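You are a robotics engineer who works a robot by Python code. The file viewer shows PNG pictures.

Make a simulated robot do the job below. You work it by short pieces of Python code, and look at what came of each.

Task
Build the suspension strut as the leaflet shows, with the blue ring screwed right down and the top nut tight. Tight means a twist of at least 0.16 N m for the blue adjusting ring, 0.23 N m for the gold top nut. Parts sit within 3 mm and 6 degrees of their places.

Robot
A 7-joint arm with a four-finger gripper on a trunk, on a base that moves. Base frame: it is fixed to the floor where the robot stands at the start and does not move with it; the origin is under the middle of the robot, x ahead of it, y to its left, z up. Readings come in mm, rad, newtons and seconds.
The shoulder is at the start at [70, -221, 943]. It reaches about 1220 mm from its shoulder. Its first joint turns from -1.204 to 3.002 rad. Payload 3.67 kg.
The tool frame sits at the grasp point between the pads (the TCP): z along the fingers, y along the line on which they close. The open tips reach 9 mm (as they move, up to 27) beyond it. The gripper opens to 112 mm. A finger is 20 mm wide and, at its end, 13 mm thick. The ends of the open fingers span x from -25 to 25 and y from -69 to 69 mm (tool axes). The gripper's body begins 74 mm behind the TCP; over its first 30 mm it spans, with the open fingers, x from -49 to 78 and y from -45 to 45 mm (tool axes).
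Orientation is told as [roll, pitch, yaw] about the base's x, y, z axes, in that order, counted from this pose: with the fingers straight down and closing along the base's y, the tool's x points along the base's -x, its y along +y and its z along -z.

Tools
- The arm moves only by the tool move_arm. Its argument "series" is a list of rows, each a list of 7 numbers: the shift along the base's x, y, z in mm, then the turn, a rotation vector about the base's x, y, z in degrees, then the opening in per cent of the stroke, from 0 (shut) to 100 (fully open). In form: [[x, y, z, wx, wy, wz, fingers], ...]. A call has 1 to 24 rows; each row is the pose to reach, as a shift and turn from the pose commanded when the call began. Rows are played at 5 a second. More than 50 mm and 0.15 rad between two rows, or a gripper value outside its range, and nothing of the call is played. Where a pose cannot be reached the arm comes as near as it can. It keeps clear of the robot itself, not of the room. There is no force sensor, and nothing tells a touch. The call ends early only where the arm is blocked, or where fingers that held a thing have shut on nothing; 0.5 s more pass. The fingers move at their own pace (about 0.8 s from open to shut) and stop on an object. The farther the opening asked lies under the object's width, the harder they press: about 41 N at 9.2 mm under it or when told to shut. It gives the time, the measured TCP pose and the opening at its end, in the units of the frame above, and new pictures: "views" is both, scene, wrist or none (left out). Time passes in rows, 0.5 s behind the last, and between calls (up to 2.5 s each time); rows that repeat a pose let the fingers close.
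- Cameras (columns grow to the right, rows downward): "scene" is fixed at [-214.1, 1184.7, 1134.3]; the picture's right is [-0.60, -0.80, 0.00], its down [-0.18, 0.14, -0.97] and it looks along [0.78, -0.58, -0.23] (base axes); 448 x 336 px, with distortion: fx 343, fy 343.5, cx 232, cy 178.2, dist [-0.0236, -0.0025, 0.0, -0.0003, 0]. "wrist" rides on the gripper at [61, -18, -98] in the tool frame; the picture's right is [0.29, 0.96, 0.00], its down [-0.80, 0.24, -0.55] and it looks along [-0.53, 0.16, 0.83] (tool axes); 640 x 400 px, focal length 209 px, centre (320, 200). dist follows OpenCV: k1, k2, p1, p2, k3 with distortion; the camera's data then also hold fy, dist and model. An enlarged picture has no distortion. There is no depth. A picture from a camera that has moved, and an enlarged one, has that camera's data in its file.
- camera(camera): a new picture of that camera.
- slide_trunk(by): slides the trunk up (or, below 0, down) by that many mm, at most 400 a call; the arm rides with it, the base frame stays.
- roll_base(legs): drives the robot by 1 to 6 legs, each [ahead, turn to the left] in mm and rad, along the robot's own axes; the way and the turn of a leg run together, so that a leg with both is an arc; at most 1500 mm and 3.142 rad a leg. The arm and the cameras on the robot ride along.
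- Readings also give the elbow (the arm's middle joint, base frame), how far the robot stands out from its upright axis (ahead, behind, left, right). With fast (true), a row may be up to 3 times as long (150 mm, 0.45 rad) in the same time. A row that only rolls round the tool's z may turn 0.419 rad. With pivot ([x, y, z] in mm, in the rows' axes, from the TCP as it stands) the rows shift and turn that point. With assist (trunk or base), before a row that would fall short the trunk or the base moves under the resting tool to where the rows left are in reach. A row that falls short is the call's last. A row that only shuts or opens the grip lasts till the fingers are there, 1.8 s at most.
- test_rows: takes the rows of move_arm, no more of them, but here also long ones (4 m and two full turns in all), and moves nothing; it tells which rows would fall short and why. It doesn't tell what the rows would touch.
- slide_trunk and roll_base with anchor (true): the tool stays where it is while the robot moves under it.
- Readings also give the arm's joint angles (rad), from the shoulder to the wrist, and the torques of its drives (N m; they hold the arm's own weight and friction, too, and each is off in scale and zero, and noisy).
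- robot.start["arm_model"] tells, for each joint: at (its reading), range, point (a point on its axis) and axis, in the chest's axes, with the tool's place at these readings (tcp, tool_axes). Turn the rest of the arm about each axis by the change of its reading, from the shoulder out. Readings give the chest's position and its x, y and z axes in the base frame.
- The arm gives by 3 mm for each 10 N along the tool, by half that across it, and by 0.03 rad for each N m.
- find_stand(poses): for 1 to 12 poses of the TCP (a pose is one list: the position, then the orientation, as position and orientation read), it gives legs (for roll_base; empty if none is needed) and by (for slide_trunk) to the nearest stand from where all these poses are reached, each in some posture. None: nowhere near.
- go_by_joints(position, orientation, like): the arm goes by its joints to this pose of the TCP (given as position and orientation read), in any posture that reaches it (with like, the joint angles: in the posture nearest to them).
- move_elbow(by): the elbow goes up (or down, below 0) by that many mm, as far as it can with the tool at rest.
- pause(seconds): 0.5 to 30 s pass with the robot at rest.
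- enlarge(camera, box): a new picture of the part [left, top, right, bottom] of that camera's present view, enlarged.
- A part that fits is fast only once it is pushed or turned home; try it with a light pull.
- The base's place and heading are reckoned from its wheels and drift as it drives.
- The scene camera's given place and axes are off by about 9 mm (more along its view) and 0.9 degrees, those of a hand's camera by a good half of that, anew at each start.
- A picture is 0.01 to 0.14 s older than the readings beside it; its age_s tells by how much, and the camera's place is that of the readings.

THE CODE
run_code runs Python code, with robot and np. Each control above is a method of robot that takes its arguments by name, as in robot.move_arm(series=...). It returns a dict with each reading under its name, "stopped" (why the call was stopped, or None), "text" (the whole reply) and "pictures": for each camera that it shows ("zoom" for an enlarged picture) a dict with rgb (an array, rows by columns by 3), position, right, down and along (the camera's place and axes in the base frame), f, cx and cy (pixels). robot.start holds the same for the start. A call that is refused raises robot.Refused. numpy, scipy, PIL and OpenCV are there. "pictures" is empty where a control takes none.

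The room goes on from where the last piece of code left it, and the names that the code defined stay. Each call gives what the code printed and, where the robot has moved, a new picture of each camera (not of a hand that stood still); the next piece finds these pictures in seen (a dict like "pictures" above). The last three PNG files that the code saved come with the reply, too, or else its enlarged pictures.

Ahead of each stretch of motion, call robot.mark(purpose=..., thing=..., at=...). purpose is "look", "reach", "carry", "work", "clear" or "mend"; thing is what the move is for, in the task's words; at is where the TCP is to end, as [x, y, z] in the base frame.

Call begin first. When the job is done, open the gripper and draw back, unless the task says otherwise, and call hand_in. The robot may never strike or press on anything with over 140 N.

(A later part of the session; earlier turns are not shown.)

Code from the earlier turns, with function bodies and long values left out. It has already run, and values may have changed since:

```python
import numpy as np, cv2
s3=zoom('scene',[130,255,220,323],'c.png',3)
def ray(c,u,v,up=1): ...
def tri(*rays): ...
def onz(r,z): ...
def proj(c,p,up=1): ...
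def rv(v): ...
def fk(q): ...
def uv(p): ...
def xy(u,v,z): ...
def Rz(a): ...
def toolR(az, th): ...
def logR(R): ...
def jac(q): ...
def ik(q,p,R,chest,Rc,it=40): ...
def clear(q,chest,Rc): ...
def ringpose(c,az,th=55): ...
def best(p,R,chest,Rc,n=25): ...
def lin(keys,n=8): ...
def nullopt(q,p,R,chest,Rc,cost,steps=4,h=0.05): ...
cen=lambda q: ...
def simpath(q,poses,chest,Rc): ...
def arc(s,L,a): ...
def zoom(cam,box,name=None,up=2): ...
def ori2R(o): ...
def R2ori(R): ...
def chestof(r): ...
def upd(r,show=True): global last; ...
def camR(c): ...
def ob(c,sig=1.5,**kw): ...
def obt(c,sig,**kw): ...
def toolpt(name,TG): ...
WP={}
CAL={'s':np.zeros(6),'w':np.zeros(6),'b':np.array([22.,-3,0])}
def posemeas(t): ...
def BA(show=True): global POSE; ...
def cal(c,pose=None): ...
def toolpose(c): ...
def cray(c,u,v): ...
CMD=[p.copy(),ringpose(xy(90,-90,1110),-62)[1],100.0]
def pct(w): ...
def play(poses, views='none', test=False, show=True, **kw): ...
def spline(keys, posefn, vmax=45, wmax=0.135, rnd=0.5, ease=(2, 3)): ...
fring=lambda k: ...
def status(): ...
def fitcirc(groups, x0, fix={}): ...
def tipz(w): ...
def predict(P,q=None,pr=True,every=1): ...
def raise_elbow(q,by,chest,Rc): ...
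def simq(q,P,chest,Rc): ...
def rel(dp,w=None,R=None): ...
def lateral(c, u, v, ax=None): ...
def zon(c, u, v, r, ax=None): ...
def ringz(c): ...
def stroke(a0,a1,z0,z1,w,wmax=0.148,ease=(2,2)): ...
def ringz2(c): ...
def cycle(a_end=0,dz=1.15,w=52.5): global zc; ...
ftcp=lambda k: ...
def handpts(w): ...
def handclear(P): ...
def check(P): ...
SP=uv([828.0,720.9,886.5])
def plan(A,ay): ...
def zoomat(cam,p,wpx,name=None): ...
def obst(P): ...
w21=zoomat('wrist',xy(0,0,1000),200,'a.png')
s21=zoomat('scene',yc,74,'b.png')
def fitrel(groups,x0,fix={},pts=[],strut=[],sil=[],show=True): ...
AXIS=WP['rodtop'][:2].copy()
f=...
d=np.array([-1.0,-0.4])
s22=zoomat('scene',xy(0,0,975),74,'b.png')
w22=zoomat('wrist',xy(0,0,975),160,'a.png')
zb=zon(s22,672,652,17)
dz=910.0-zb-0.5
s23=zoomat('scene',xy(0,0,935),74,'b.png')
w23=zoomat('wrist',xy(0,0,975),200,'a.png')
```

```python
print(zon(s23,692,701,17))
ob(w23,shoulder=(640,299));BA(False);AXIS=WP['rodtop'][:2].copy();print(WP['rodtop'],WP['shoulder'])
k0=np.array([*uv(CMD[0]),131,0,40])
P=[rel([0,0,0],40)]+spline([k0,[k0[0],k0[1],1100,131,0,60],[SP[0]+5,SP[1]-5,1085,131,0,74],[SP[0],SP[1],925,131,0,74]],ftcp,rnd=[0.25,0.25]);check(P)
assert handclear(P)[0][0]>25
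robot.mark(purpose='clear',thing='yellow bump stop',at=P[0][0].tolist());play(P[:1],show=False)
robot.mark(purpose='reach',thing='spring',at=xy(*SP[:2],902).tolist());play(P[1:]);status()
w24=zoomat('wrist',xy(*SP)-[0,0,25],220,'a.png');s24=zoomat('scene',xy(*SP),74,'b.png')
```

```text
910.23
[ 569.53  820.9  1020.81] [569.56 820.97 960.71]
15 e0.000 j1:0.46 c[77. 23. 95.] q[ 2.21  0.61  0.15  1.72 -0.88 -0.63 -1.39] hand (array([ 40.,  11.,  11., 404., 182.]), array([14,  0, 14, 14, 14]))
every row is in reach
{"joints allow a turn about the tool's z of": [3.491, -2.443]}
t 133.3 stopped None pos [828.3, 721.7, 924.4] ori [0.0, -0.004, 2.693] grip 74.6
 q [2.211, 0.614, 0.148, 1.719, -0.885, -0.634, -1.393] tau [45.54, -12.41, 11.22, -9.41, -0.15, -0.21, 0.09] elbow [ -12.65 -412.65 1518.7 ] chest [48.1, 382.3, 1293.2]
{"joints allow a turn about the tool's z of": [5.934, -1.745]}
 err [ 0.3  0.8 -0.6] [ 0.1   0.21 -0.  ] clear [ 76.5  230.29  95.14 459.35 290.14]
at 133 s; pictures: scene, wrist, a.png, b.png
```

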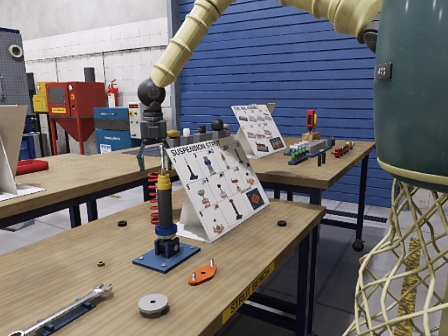

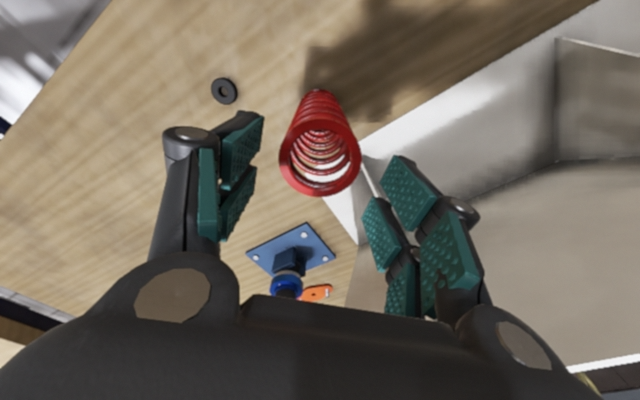

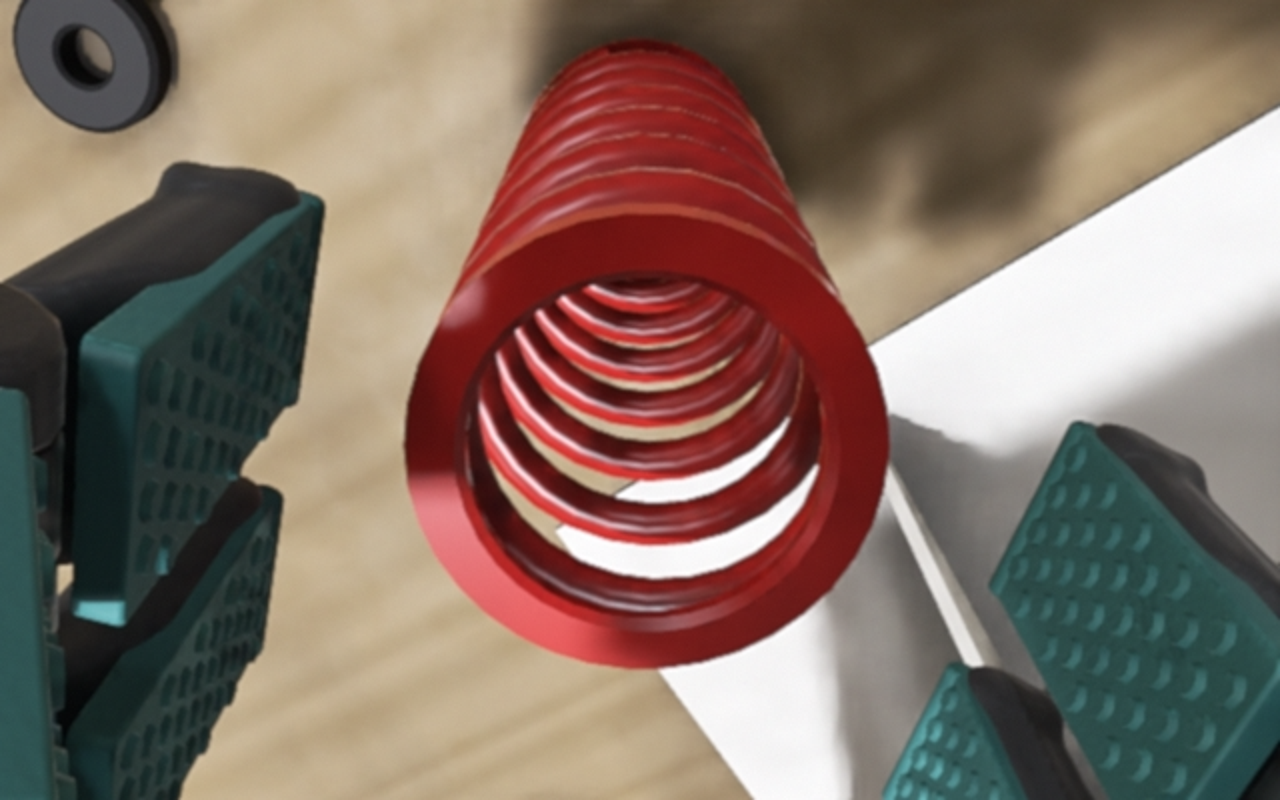

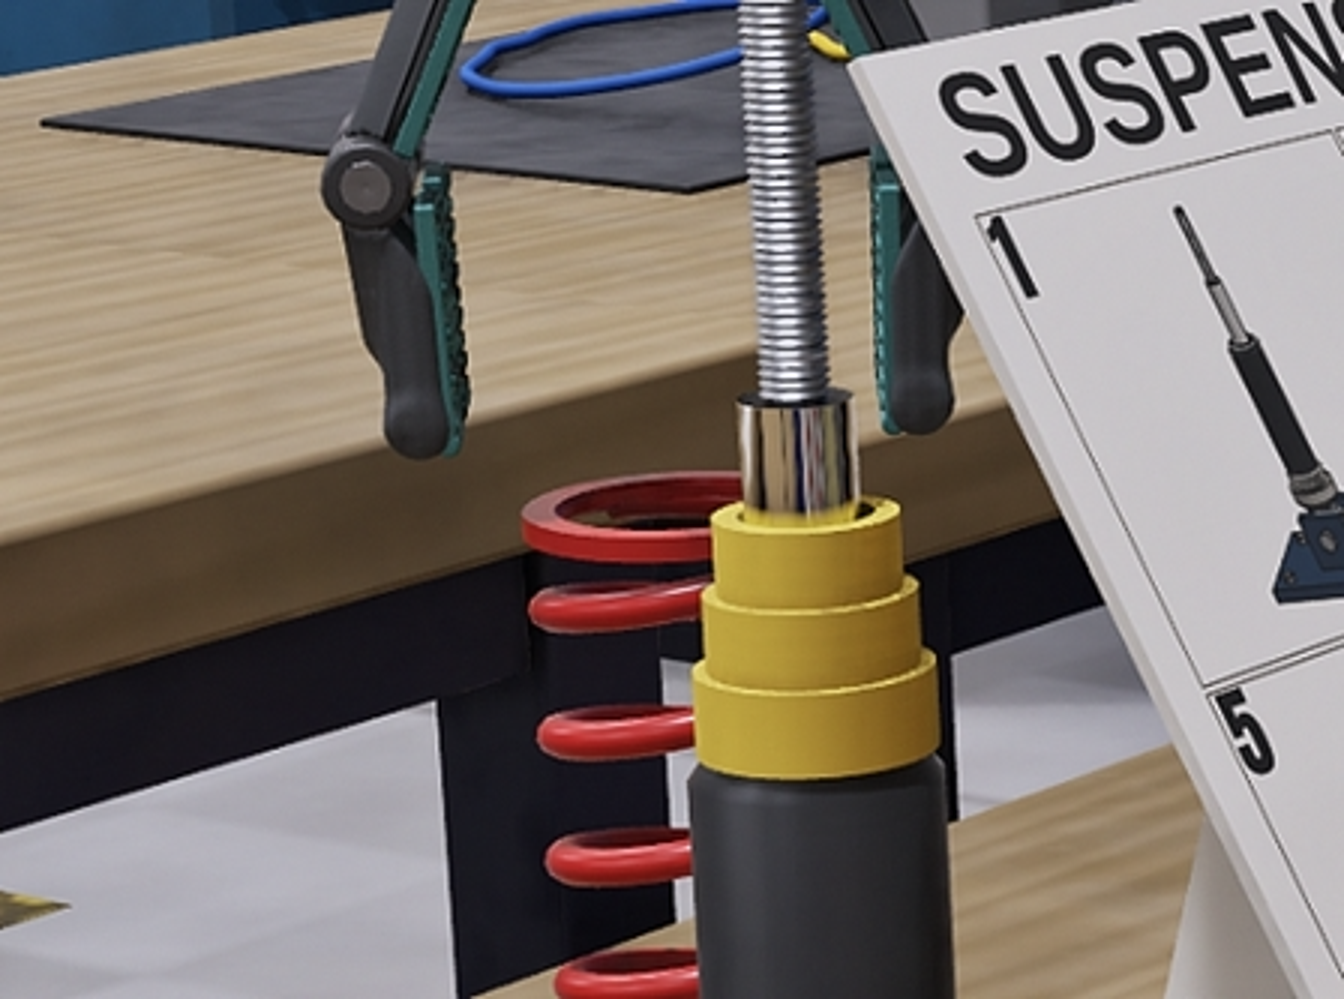

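```python
ob(w24,bushB=(83,54));BA(False)
f=fitrel([(w24,[(645,669),(405,440),(889,440),(650,214),(480,607),(815,604)],'zt','r'),(w24,[(640,39)],'zb','r'),(s24,[(522,515),(640,538),(690,471),(580,484)],'zt','r')],dict(x=828,y=721,zt=886,zb=721,r=28.5),fix=dict(zb=721),pts=[(w24,'bushB',(83,54))])
tip=f['tcp']+f['R']@[0,0,25.4];d=np.array([f['x'],f['y']])-tip[:2];dz=f['zt']-11-tip[2];print(d,dz)
assert np.abs(d).max()<3
play([rel([*d*.6,dz*.5],69),rel([*d,dz*.9],65),rel([*d,dz],62),rel([*d,dz],48)]);status()
w25=zoomat('wrist',xy(*SP)-[0,0,25],240,'a.png');s25=zoomat('scene',xy(*SP),74,'b.png')
```

```text
{'x': 828.12, 'y': 720.84, 'zt': 885.89, 'r': 28.39} sd [0.34 0.26 0.17 0.14] pose [-0.07  0.11 -0.03 -0.03  0.14  0.04] rms 0.15 tcp-cmd [-0.71  0.54 -0.68]
[ 0.91 -0.62] -24.030650188900267
t 134.7 stopped None pos [829.5, 720.6, 901.3] ori [0.004, 0.001, 2.693] grip 54.9
 q [2.168, 0.602, 0.148, 1.703, -0.89, -0.606, -1.388] tau [45.73, -11.18, 10.82, -8.45, -0.01, -0.13, -0.02] elbow [  -4.56 -403.72 1504.1 ] chest [47.9, 382.1, 1293.3]
{"joints allow a turn about the tool's z of": [5.934, -1.745]}
 err [0.59 0.32 0.33] [-0.23  0.05 -0.  ] clear [ 64.91 227.95  71.91 449.35 266.91]
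at 135 s; pictures: scene, wrist, a.png, b.png
```

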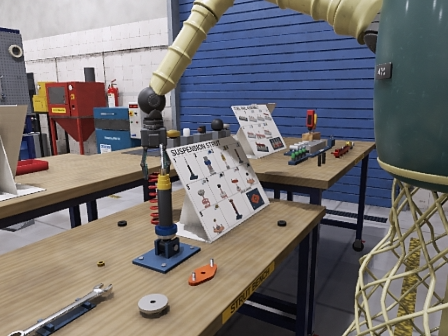

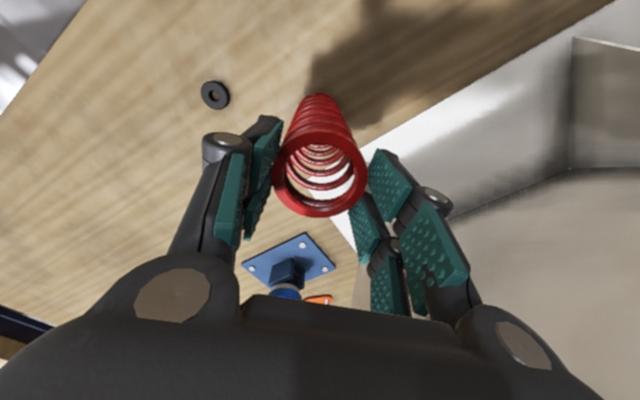

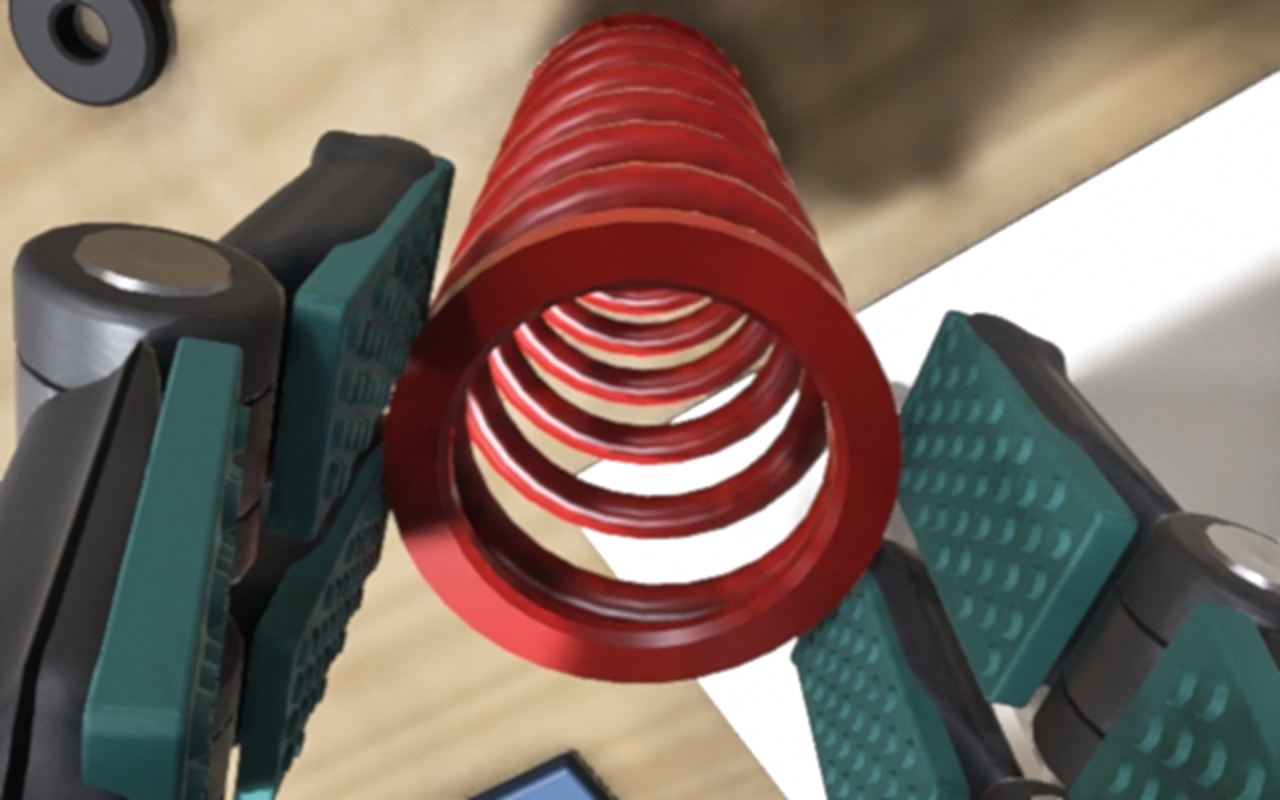

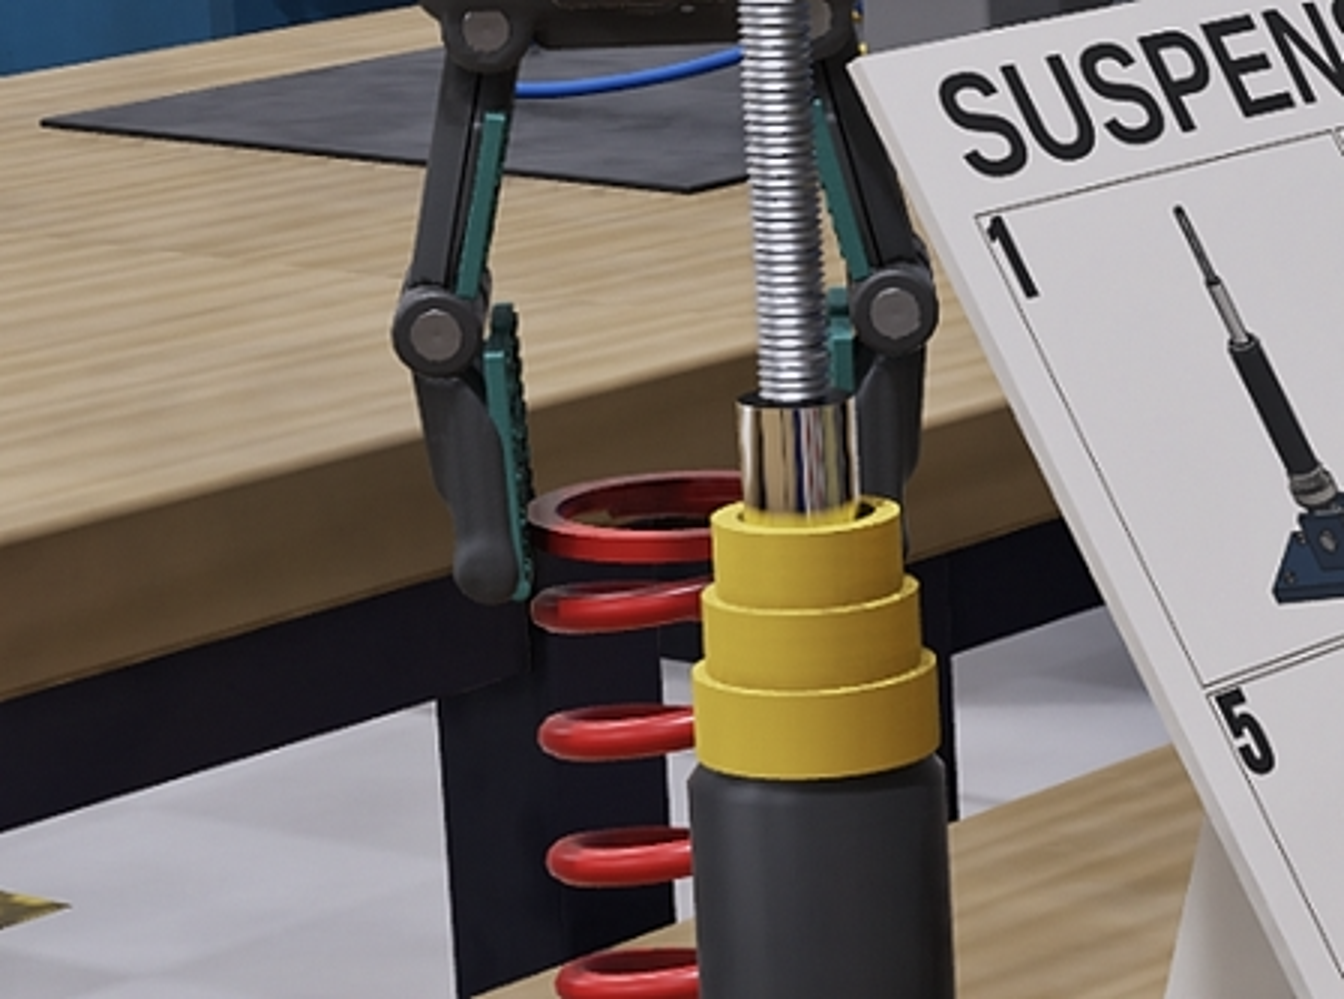

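```python
k0=np.array([*uv(CMD[0]),131,0,48])
P=spline([k0,[k0[0],k0[1]+10,1245,131,0,48],[0,0,1245,131,0,48],[0,0,1208,131,0,48]],ftcp,rnd=[0.28,0.3],vmax=42,ease=(3,3));check(P)
print([obst(np.array([p-[0,0,z] for z in range(20,181,20)])).min(0)[:2].round() for p,R,g in P][5:])
robot.mark(purpose='carry',thing='spring',at=[569.4,820.9,986.5]);play(P);status()
w26=zoomat('wrist',CMD[0]-[0,0,50],240,'a.png');s26=zoomat('scene',xy(0,0,1045),74,'b.png');s27=zoomat('scene',xy(0,0,1175),74,'c.png')
```

```text
17 e0.000 j1:0.27 c[ 72. 229.  85.] q[ 2.65  0.33  0.38  1.99 -0.61 -0.87 -1.12] hand (array([ 38., 158.,  -5., 409., 167.]), array([ 0, 16,  0,  0,  0]))
every row is in reach
[array([101., 269.]), array([101., 268.]), array([100., 264.]), array([102., 247.]), array([ 97., 215.]), array([ 84., 176.]), array([ 85., 137.]), array([103.,  99.]), array([132.,  64.]), array([164.,  37.]), array([168.,  16.]), array([163.,   2.])]
t 138.7 stopped None pos [569.7, 821.5, 1208.0] ori [0.001, -0.001, 2.692] grip 54.9
 q [2.651, 0.337, 0.377, 1.988, -0.614, -0.878, -1.117] tau [39.18, -4.39, 10.71, -15.15, -0.14, -0.17, 0.12] elbow [-170.42 -349.71 1714.7 ] chest [47.6, 382.4, 1293.7]
{"joints allow a turn about the tool's z of": [2.618, -2.269]}
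 err [0.3 0.7 0. ] [-0.03  0.08 -0.06] clear [342.41 269.41 457.42 522.49 497.72]
at 139 s; pictures: scene, wrist, a.png, b.png, c.png
```

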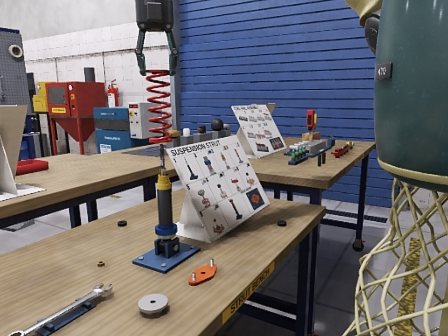

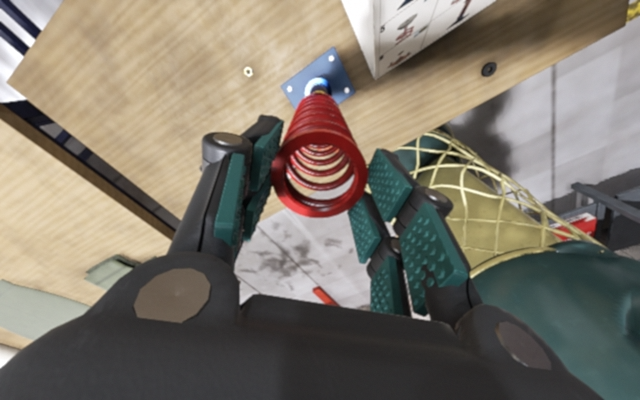

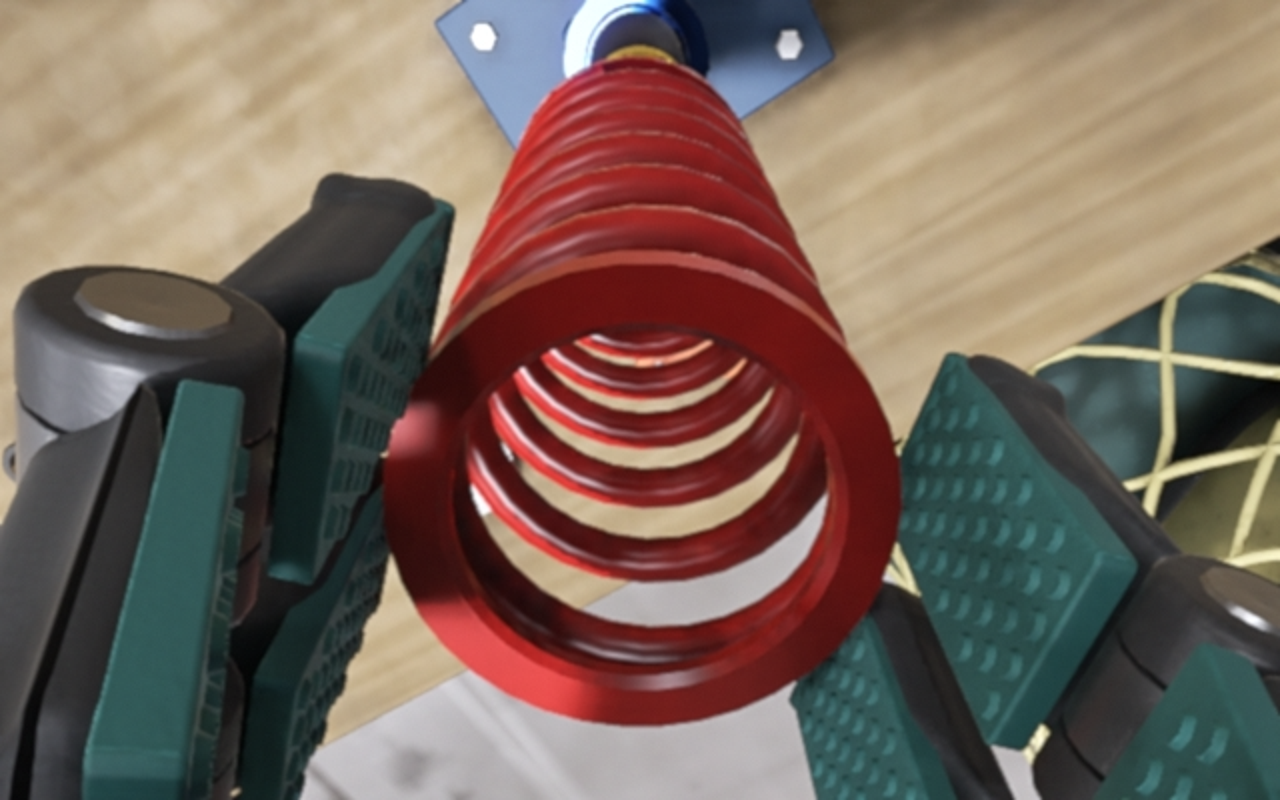

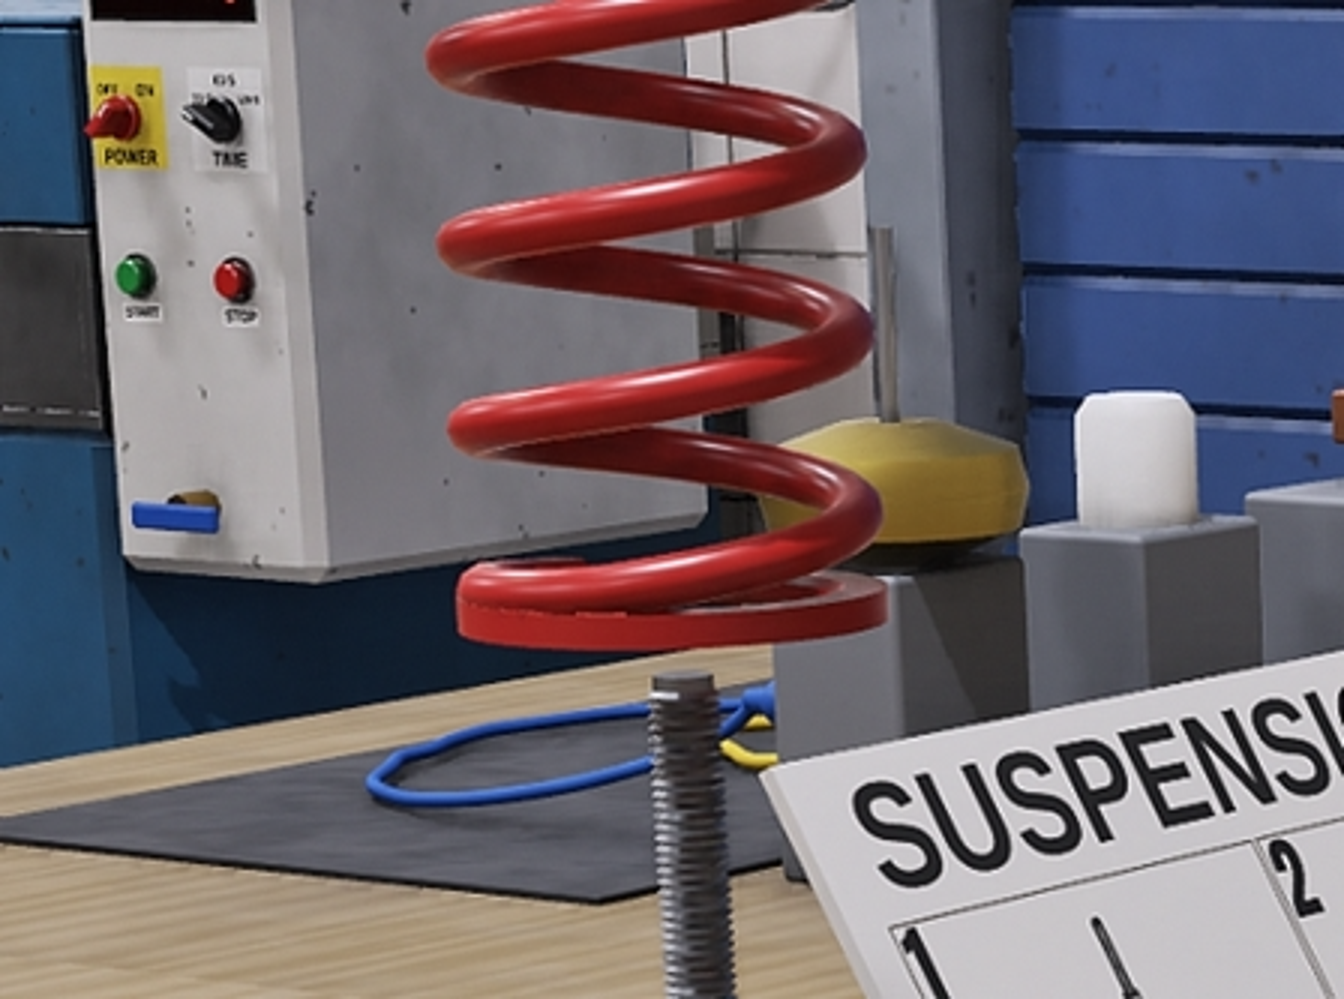

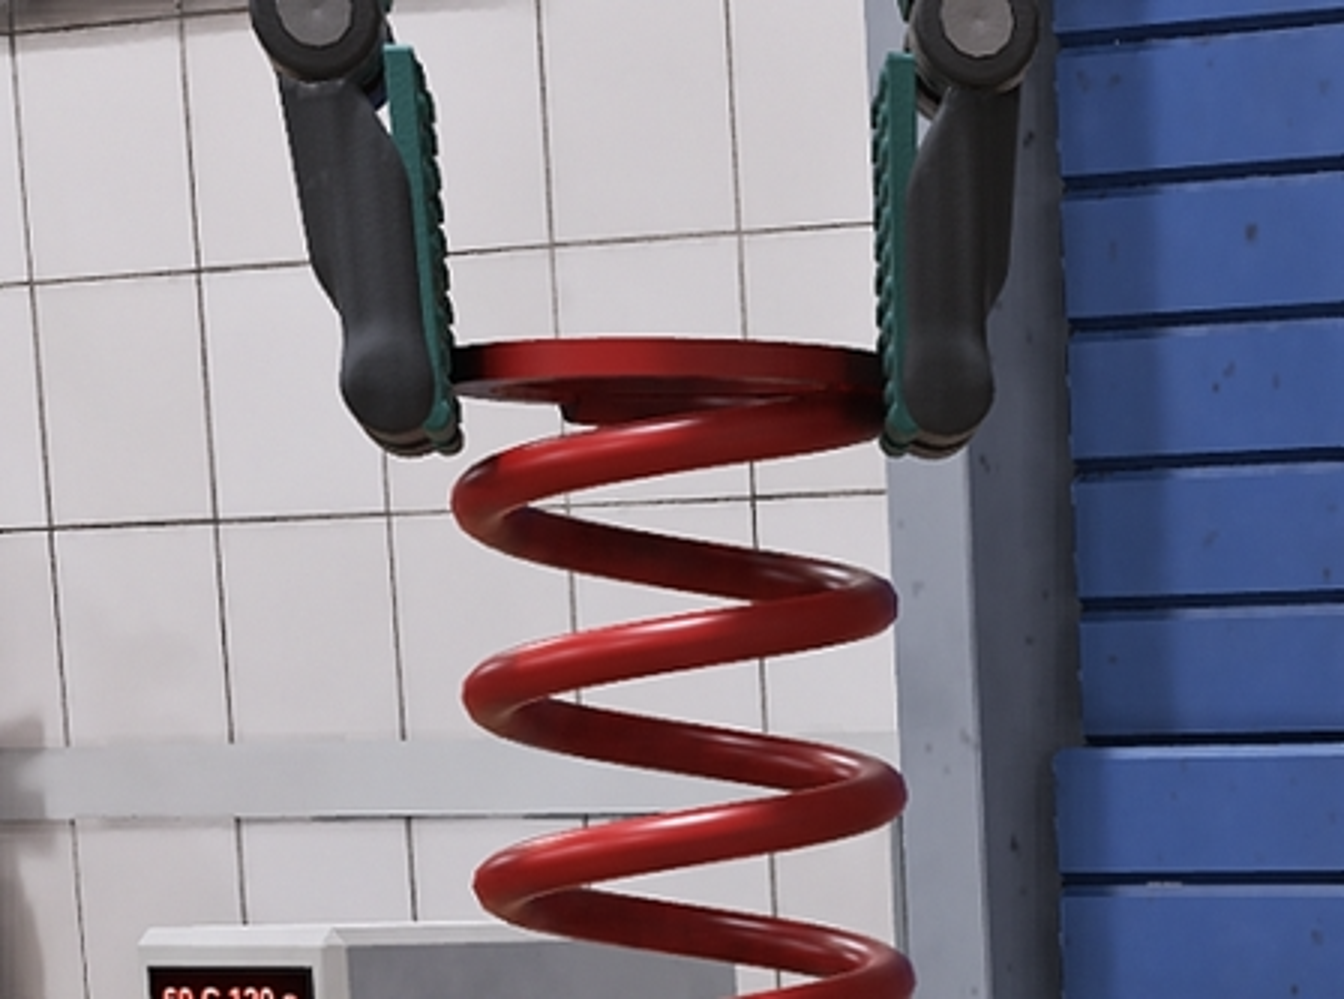

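```python
print(lateral(s26,457,615),lateral(s26,887,605),lateral(s27,452,362),lateral(s27,897,602),zon(s26,672,649,28.4))
pts=[(w26,'boltBL',(483,37)),(w26,'boltFR',(790,45))]
fb=fitrel([(w26,[(640,55),(600,63),(690,67)],'zb','r'),(s26,[(672,649),(560,648),(800,641)],'zb','r')],dict(x=569,y=821,zb=1028,r=28.4),fix=dict(r=28.4),pts=pts,sil=[(s26,(457,615),-1,'r'),(s26,(887,605),1,'r')])
ft=fitrel([(w26,[(645,726),(384,500),(901,500),(650,263)],'zt','r'),(s27,[(670,338)],'zt','r')],dict(x=569,y=821,zt=1193,r=28.4),fix=dict(r=28.4),pts=pts)
d=AXIS-[fb['x'],fb['y']];print(d,AXIS-[ft['x'],ft['y']])
assert np.abs(d).max()<3
d=d*0.8;dz=806.6-fb['zb'];print(dz)
play([rel([*d,z]) for z in (-10,-38,-72,-106,-140,-172,-196,dz+13,dz+6,dz+2,dz-0.3)]);status()
s28=zoomat('scene',xy(0,0,825),74,'b.png');s29=zoomat('scene',xy(0,0,975),74,'c.png');w27=zoomat('wrist',CMD[0]-[0,0,30],240,'a.png')
```

```text
[ -29.29 1030.3 ] [  27.66 1029.79] [ -27.25 1193.36] [  27.91 1163.5 ] 1028.27
{'x': 568.53, 'y': 822.3, 'zb': 1028.45} sd [0.39 0.21 0.13] pose [-0.44  0.57 -0.    0.14  0.84 -0.05] rms 0.62 tcp-cmd [-0.75  0.62  0.27]
{'x': 568.72, 'y': 821.2, 'zt': 1194.4} sd [0.47 0.46 0.2 ] pose [-0.57  0.24  0.38  0.3   0.71 -0.06] rms 0.48 tcp-cmd [-0.89  0.29  0.65]
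[ 1.  -1.4] [ 0.81 -0.3 ]
-221.85000000000002
t 141.5 stopped None pos [570.1, 819.9, 986.9] ori [0.001, -0.001, 2.692] grip 54.9
 q [2.339, 0.197, 0.253, 2.014, -0.749, -0.473, -1.014] tau [45.93, -1.36, 7.14, -9.08, -0.13, -0.24, 0.12] elbow [ -93.81 -226.68 1623.1 ] chest [47.6, 382.6, 1293.7]
{"joints allow a turn about the tool's z of": [3.142, -2.269]}
 err [-0.1   0.22  1.05] [-0.03  0.08 -0.06] clear [161.04  47.45 287.15 522.56 352.44]
at 142 s; pictures: scene, wrist, b.png, c.png, a.png
```

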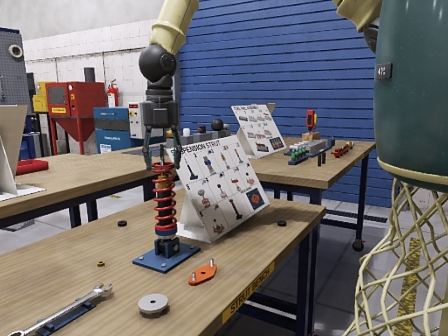

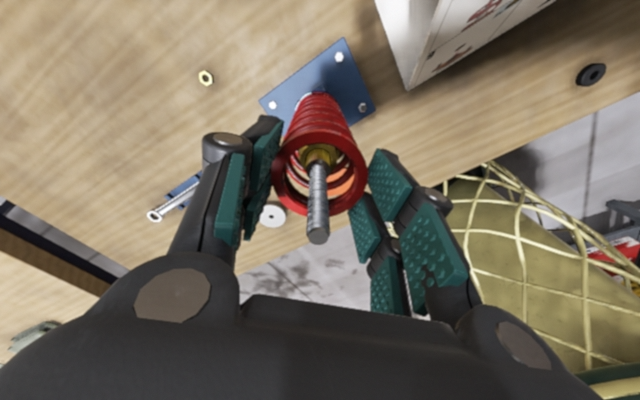

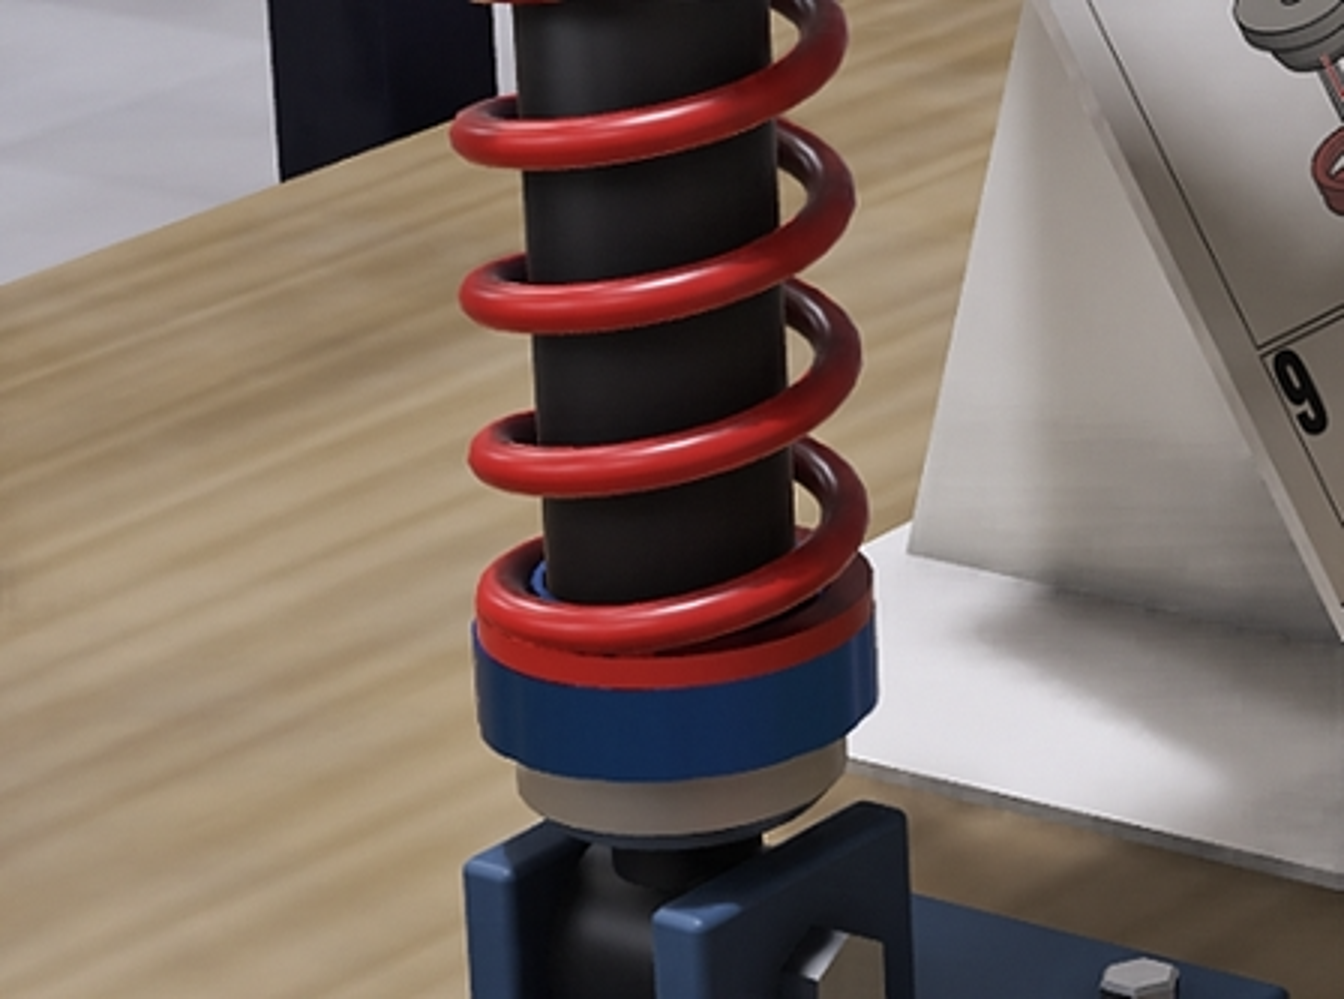

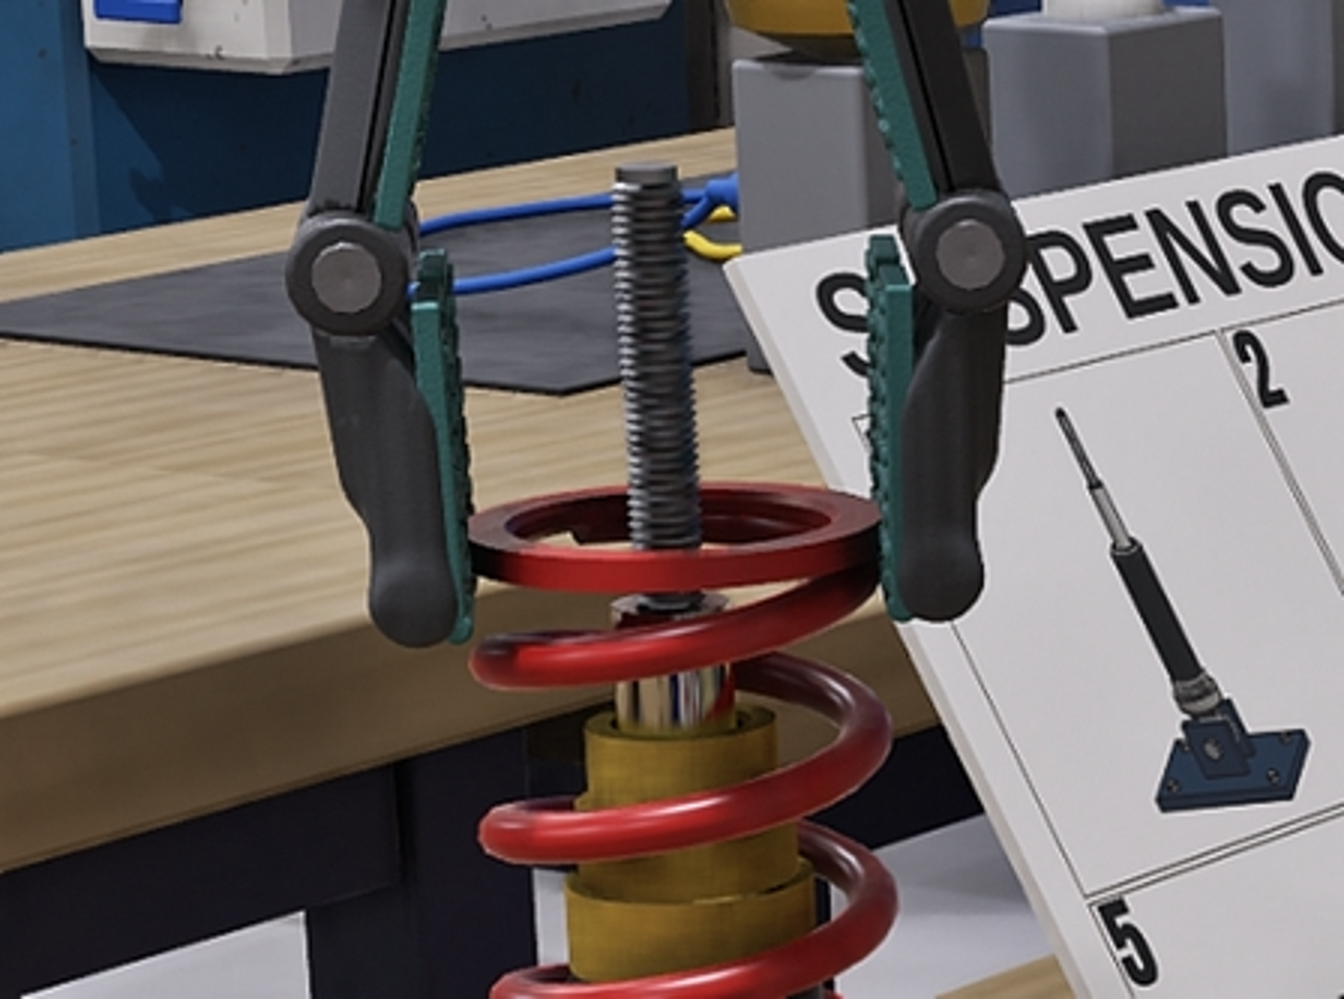

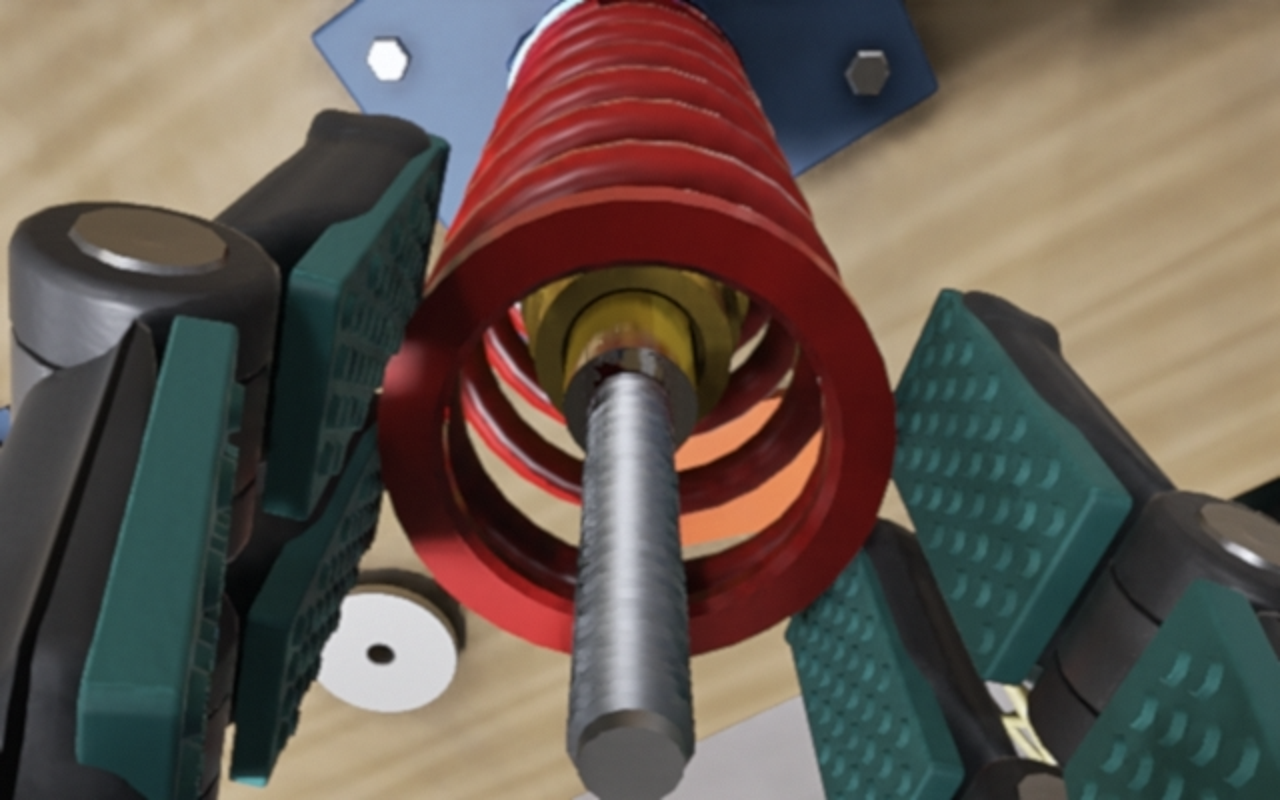

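```python
ob(w27,seat=(380,654),boltBL=(388,60),boltFR=(868,73),rodtop=(630,762));BA(False);AXIS=WP['rodtop'][:2].copy();print(WP['rodtop'],WP['seat'])
SE=uv(WP['seat']);sc=WP['seat']
print(lateral(s3,132,730,sc),lateral(s3,571,670,sc),[zon(s3,350,v,r,sc) for v,r in((812,28.5),(852,28.5),(881,20))])
SP=np.array([900.,900,0])
k0=np.array([*uv(CMD[0]),131,0,72])
P=[rel([0,0,0],72)]+spline([k0,[k0[0],k0[1],1095,131,0,74],[SE[0]+5,SE[1]-8,1055,131,0,74],[SE[0],SE[1],775,131,0,74]],ftcp,rnd=[0.25,0.4]);check(P)
assert handclear(P)[0][1]>20
```

```text
[ 569.61  820.93 1020.8 ] [376.72 951.73 737.71]
[-28.93 737.07] [ 29.49 736.04] [737.48, 731.59, 721.5]
16 e0.000 j2:0.12 c[ 159.   46. 1170.] q[ 1.95 -0.28  0.3   1.7  -0.65 -0.3  -0.74] hand (array([ 114.,   31., 1153.,  606.,   32.]), array([ 0,  0, 15,  0, 15]))
every row is in reach
at 142 s; pictures: scene, wrist
```

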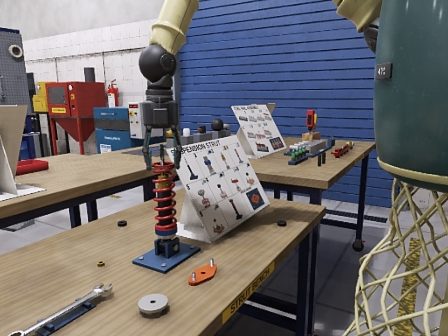

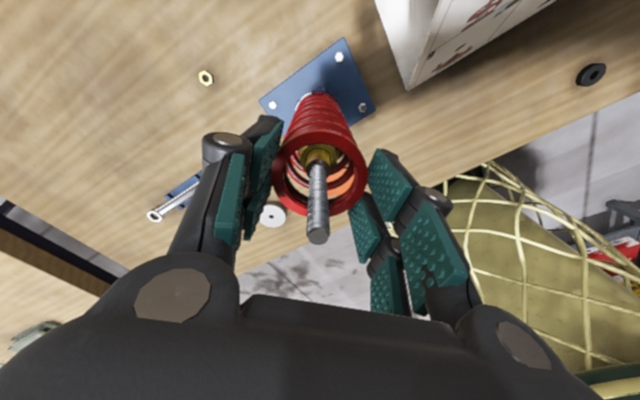

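```python
robot.mark(purpose='clear',thing='spring',at=P[0][0].tolist());play(P[:1],show=False)
robot.mark(purpose='reach',thing='grey top spring seat',at=xy(*SE[:2],757).tolist());play(P[1:]);status()
w30=zoomat('wrist',sc,220,'a.png');s30=zoomat('scene',sc+[0,0,15],74,'b.png');s31=zoomat('scene',xy(0,0,975),74,'c.png')
```

```text
{"joints allow a turn about the tool's z of": [3.142, -2.269]}
t 145.6 stopped None pos [377.7, 952.9, 776.4] ori [0.0, 0.002, 2.691] grip 71.9
 q [1.955, -0.276, 0.305, 1.705, -0.665, -0.302, -0.733] tau [49.63, 7.02, 4.31, -7.27, -0.15, -0.16, 0.12] elbow [-152.38   25.66 1446.3 ] chest [47.5, 382.6, 1293.7]
{"joints allow a turn about the tool's z of": [0.873, -2.618]}
 err [0.98 1.17 1.4 ] [-0.05 -0.1  -0.12] clear [ 308.41  164.58 1169.56  522.63  141.83]
at 146 s; pictures: scene, wrist, a.png, b.png, c.png
```

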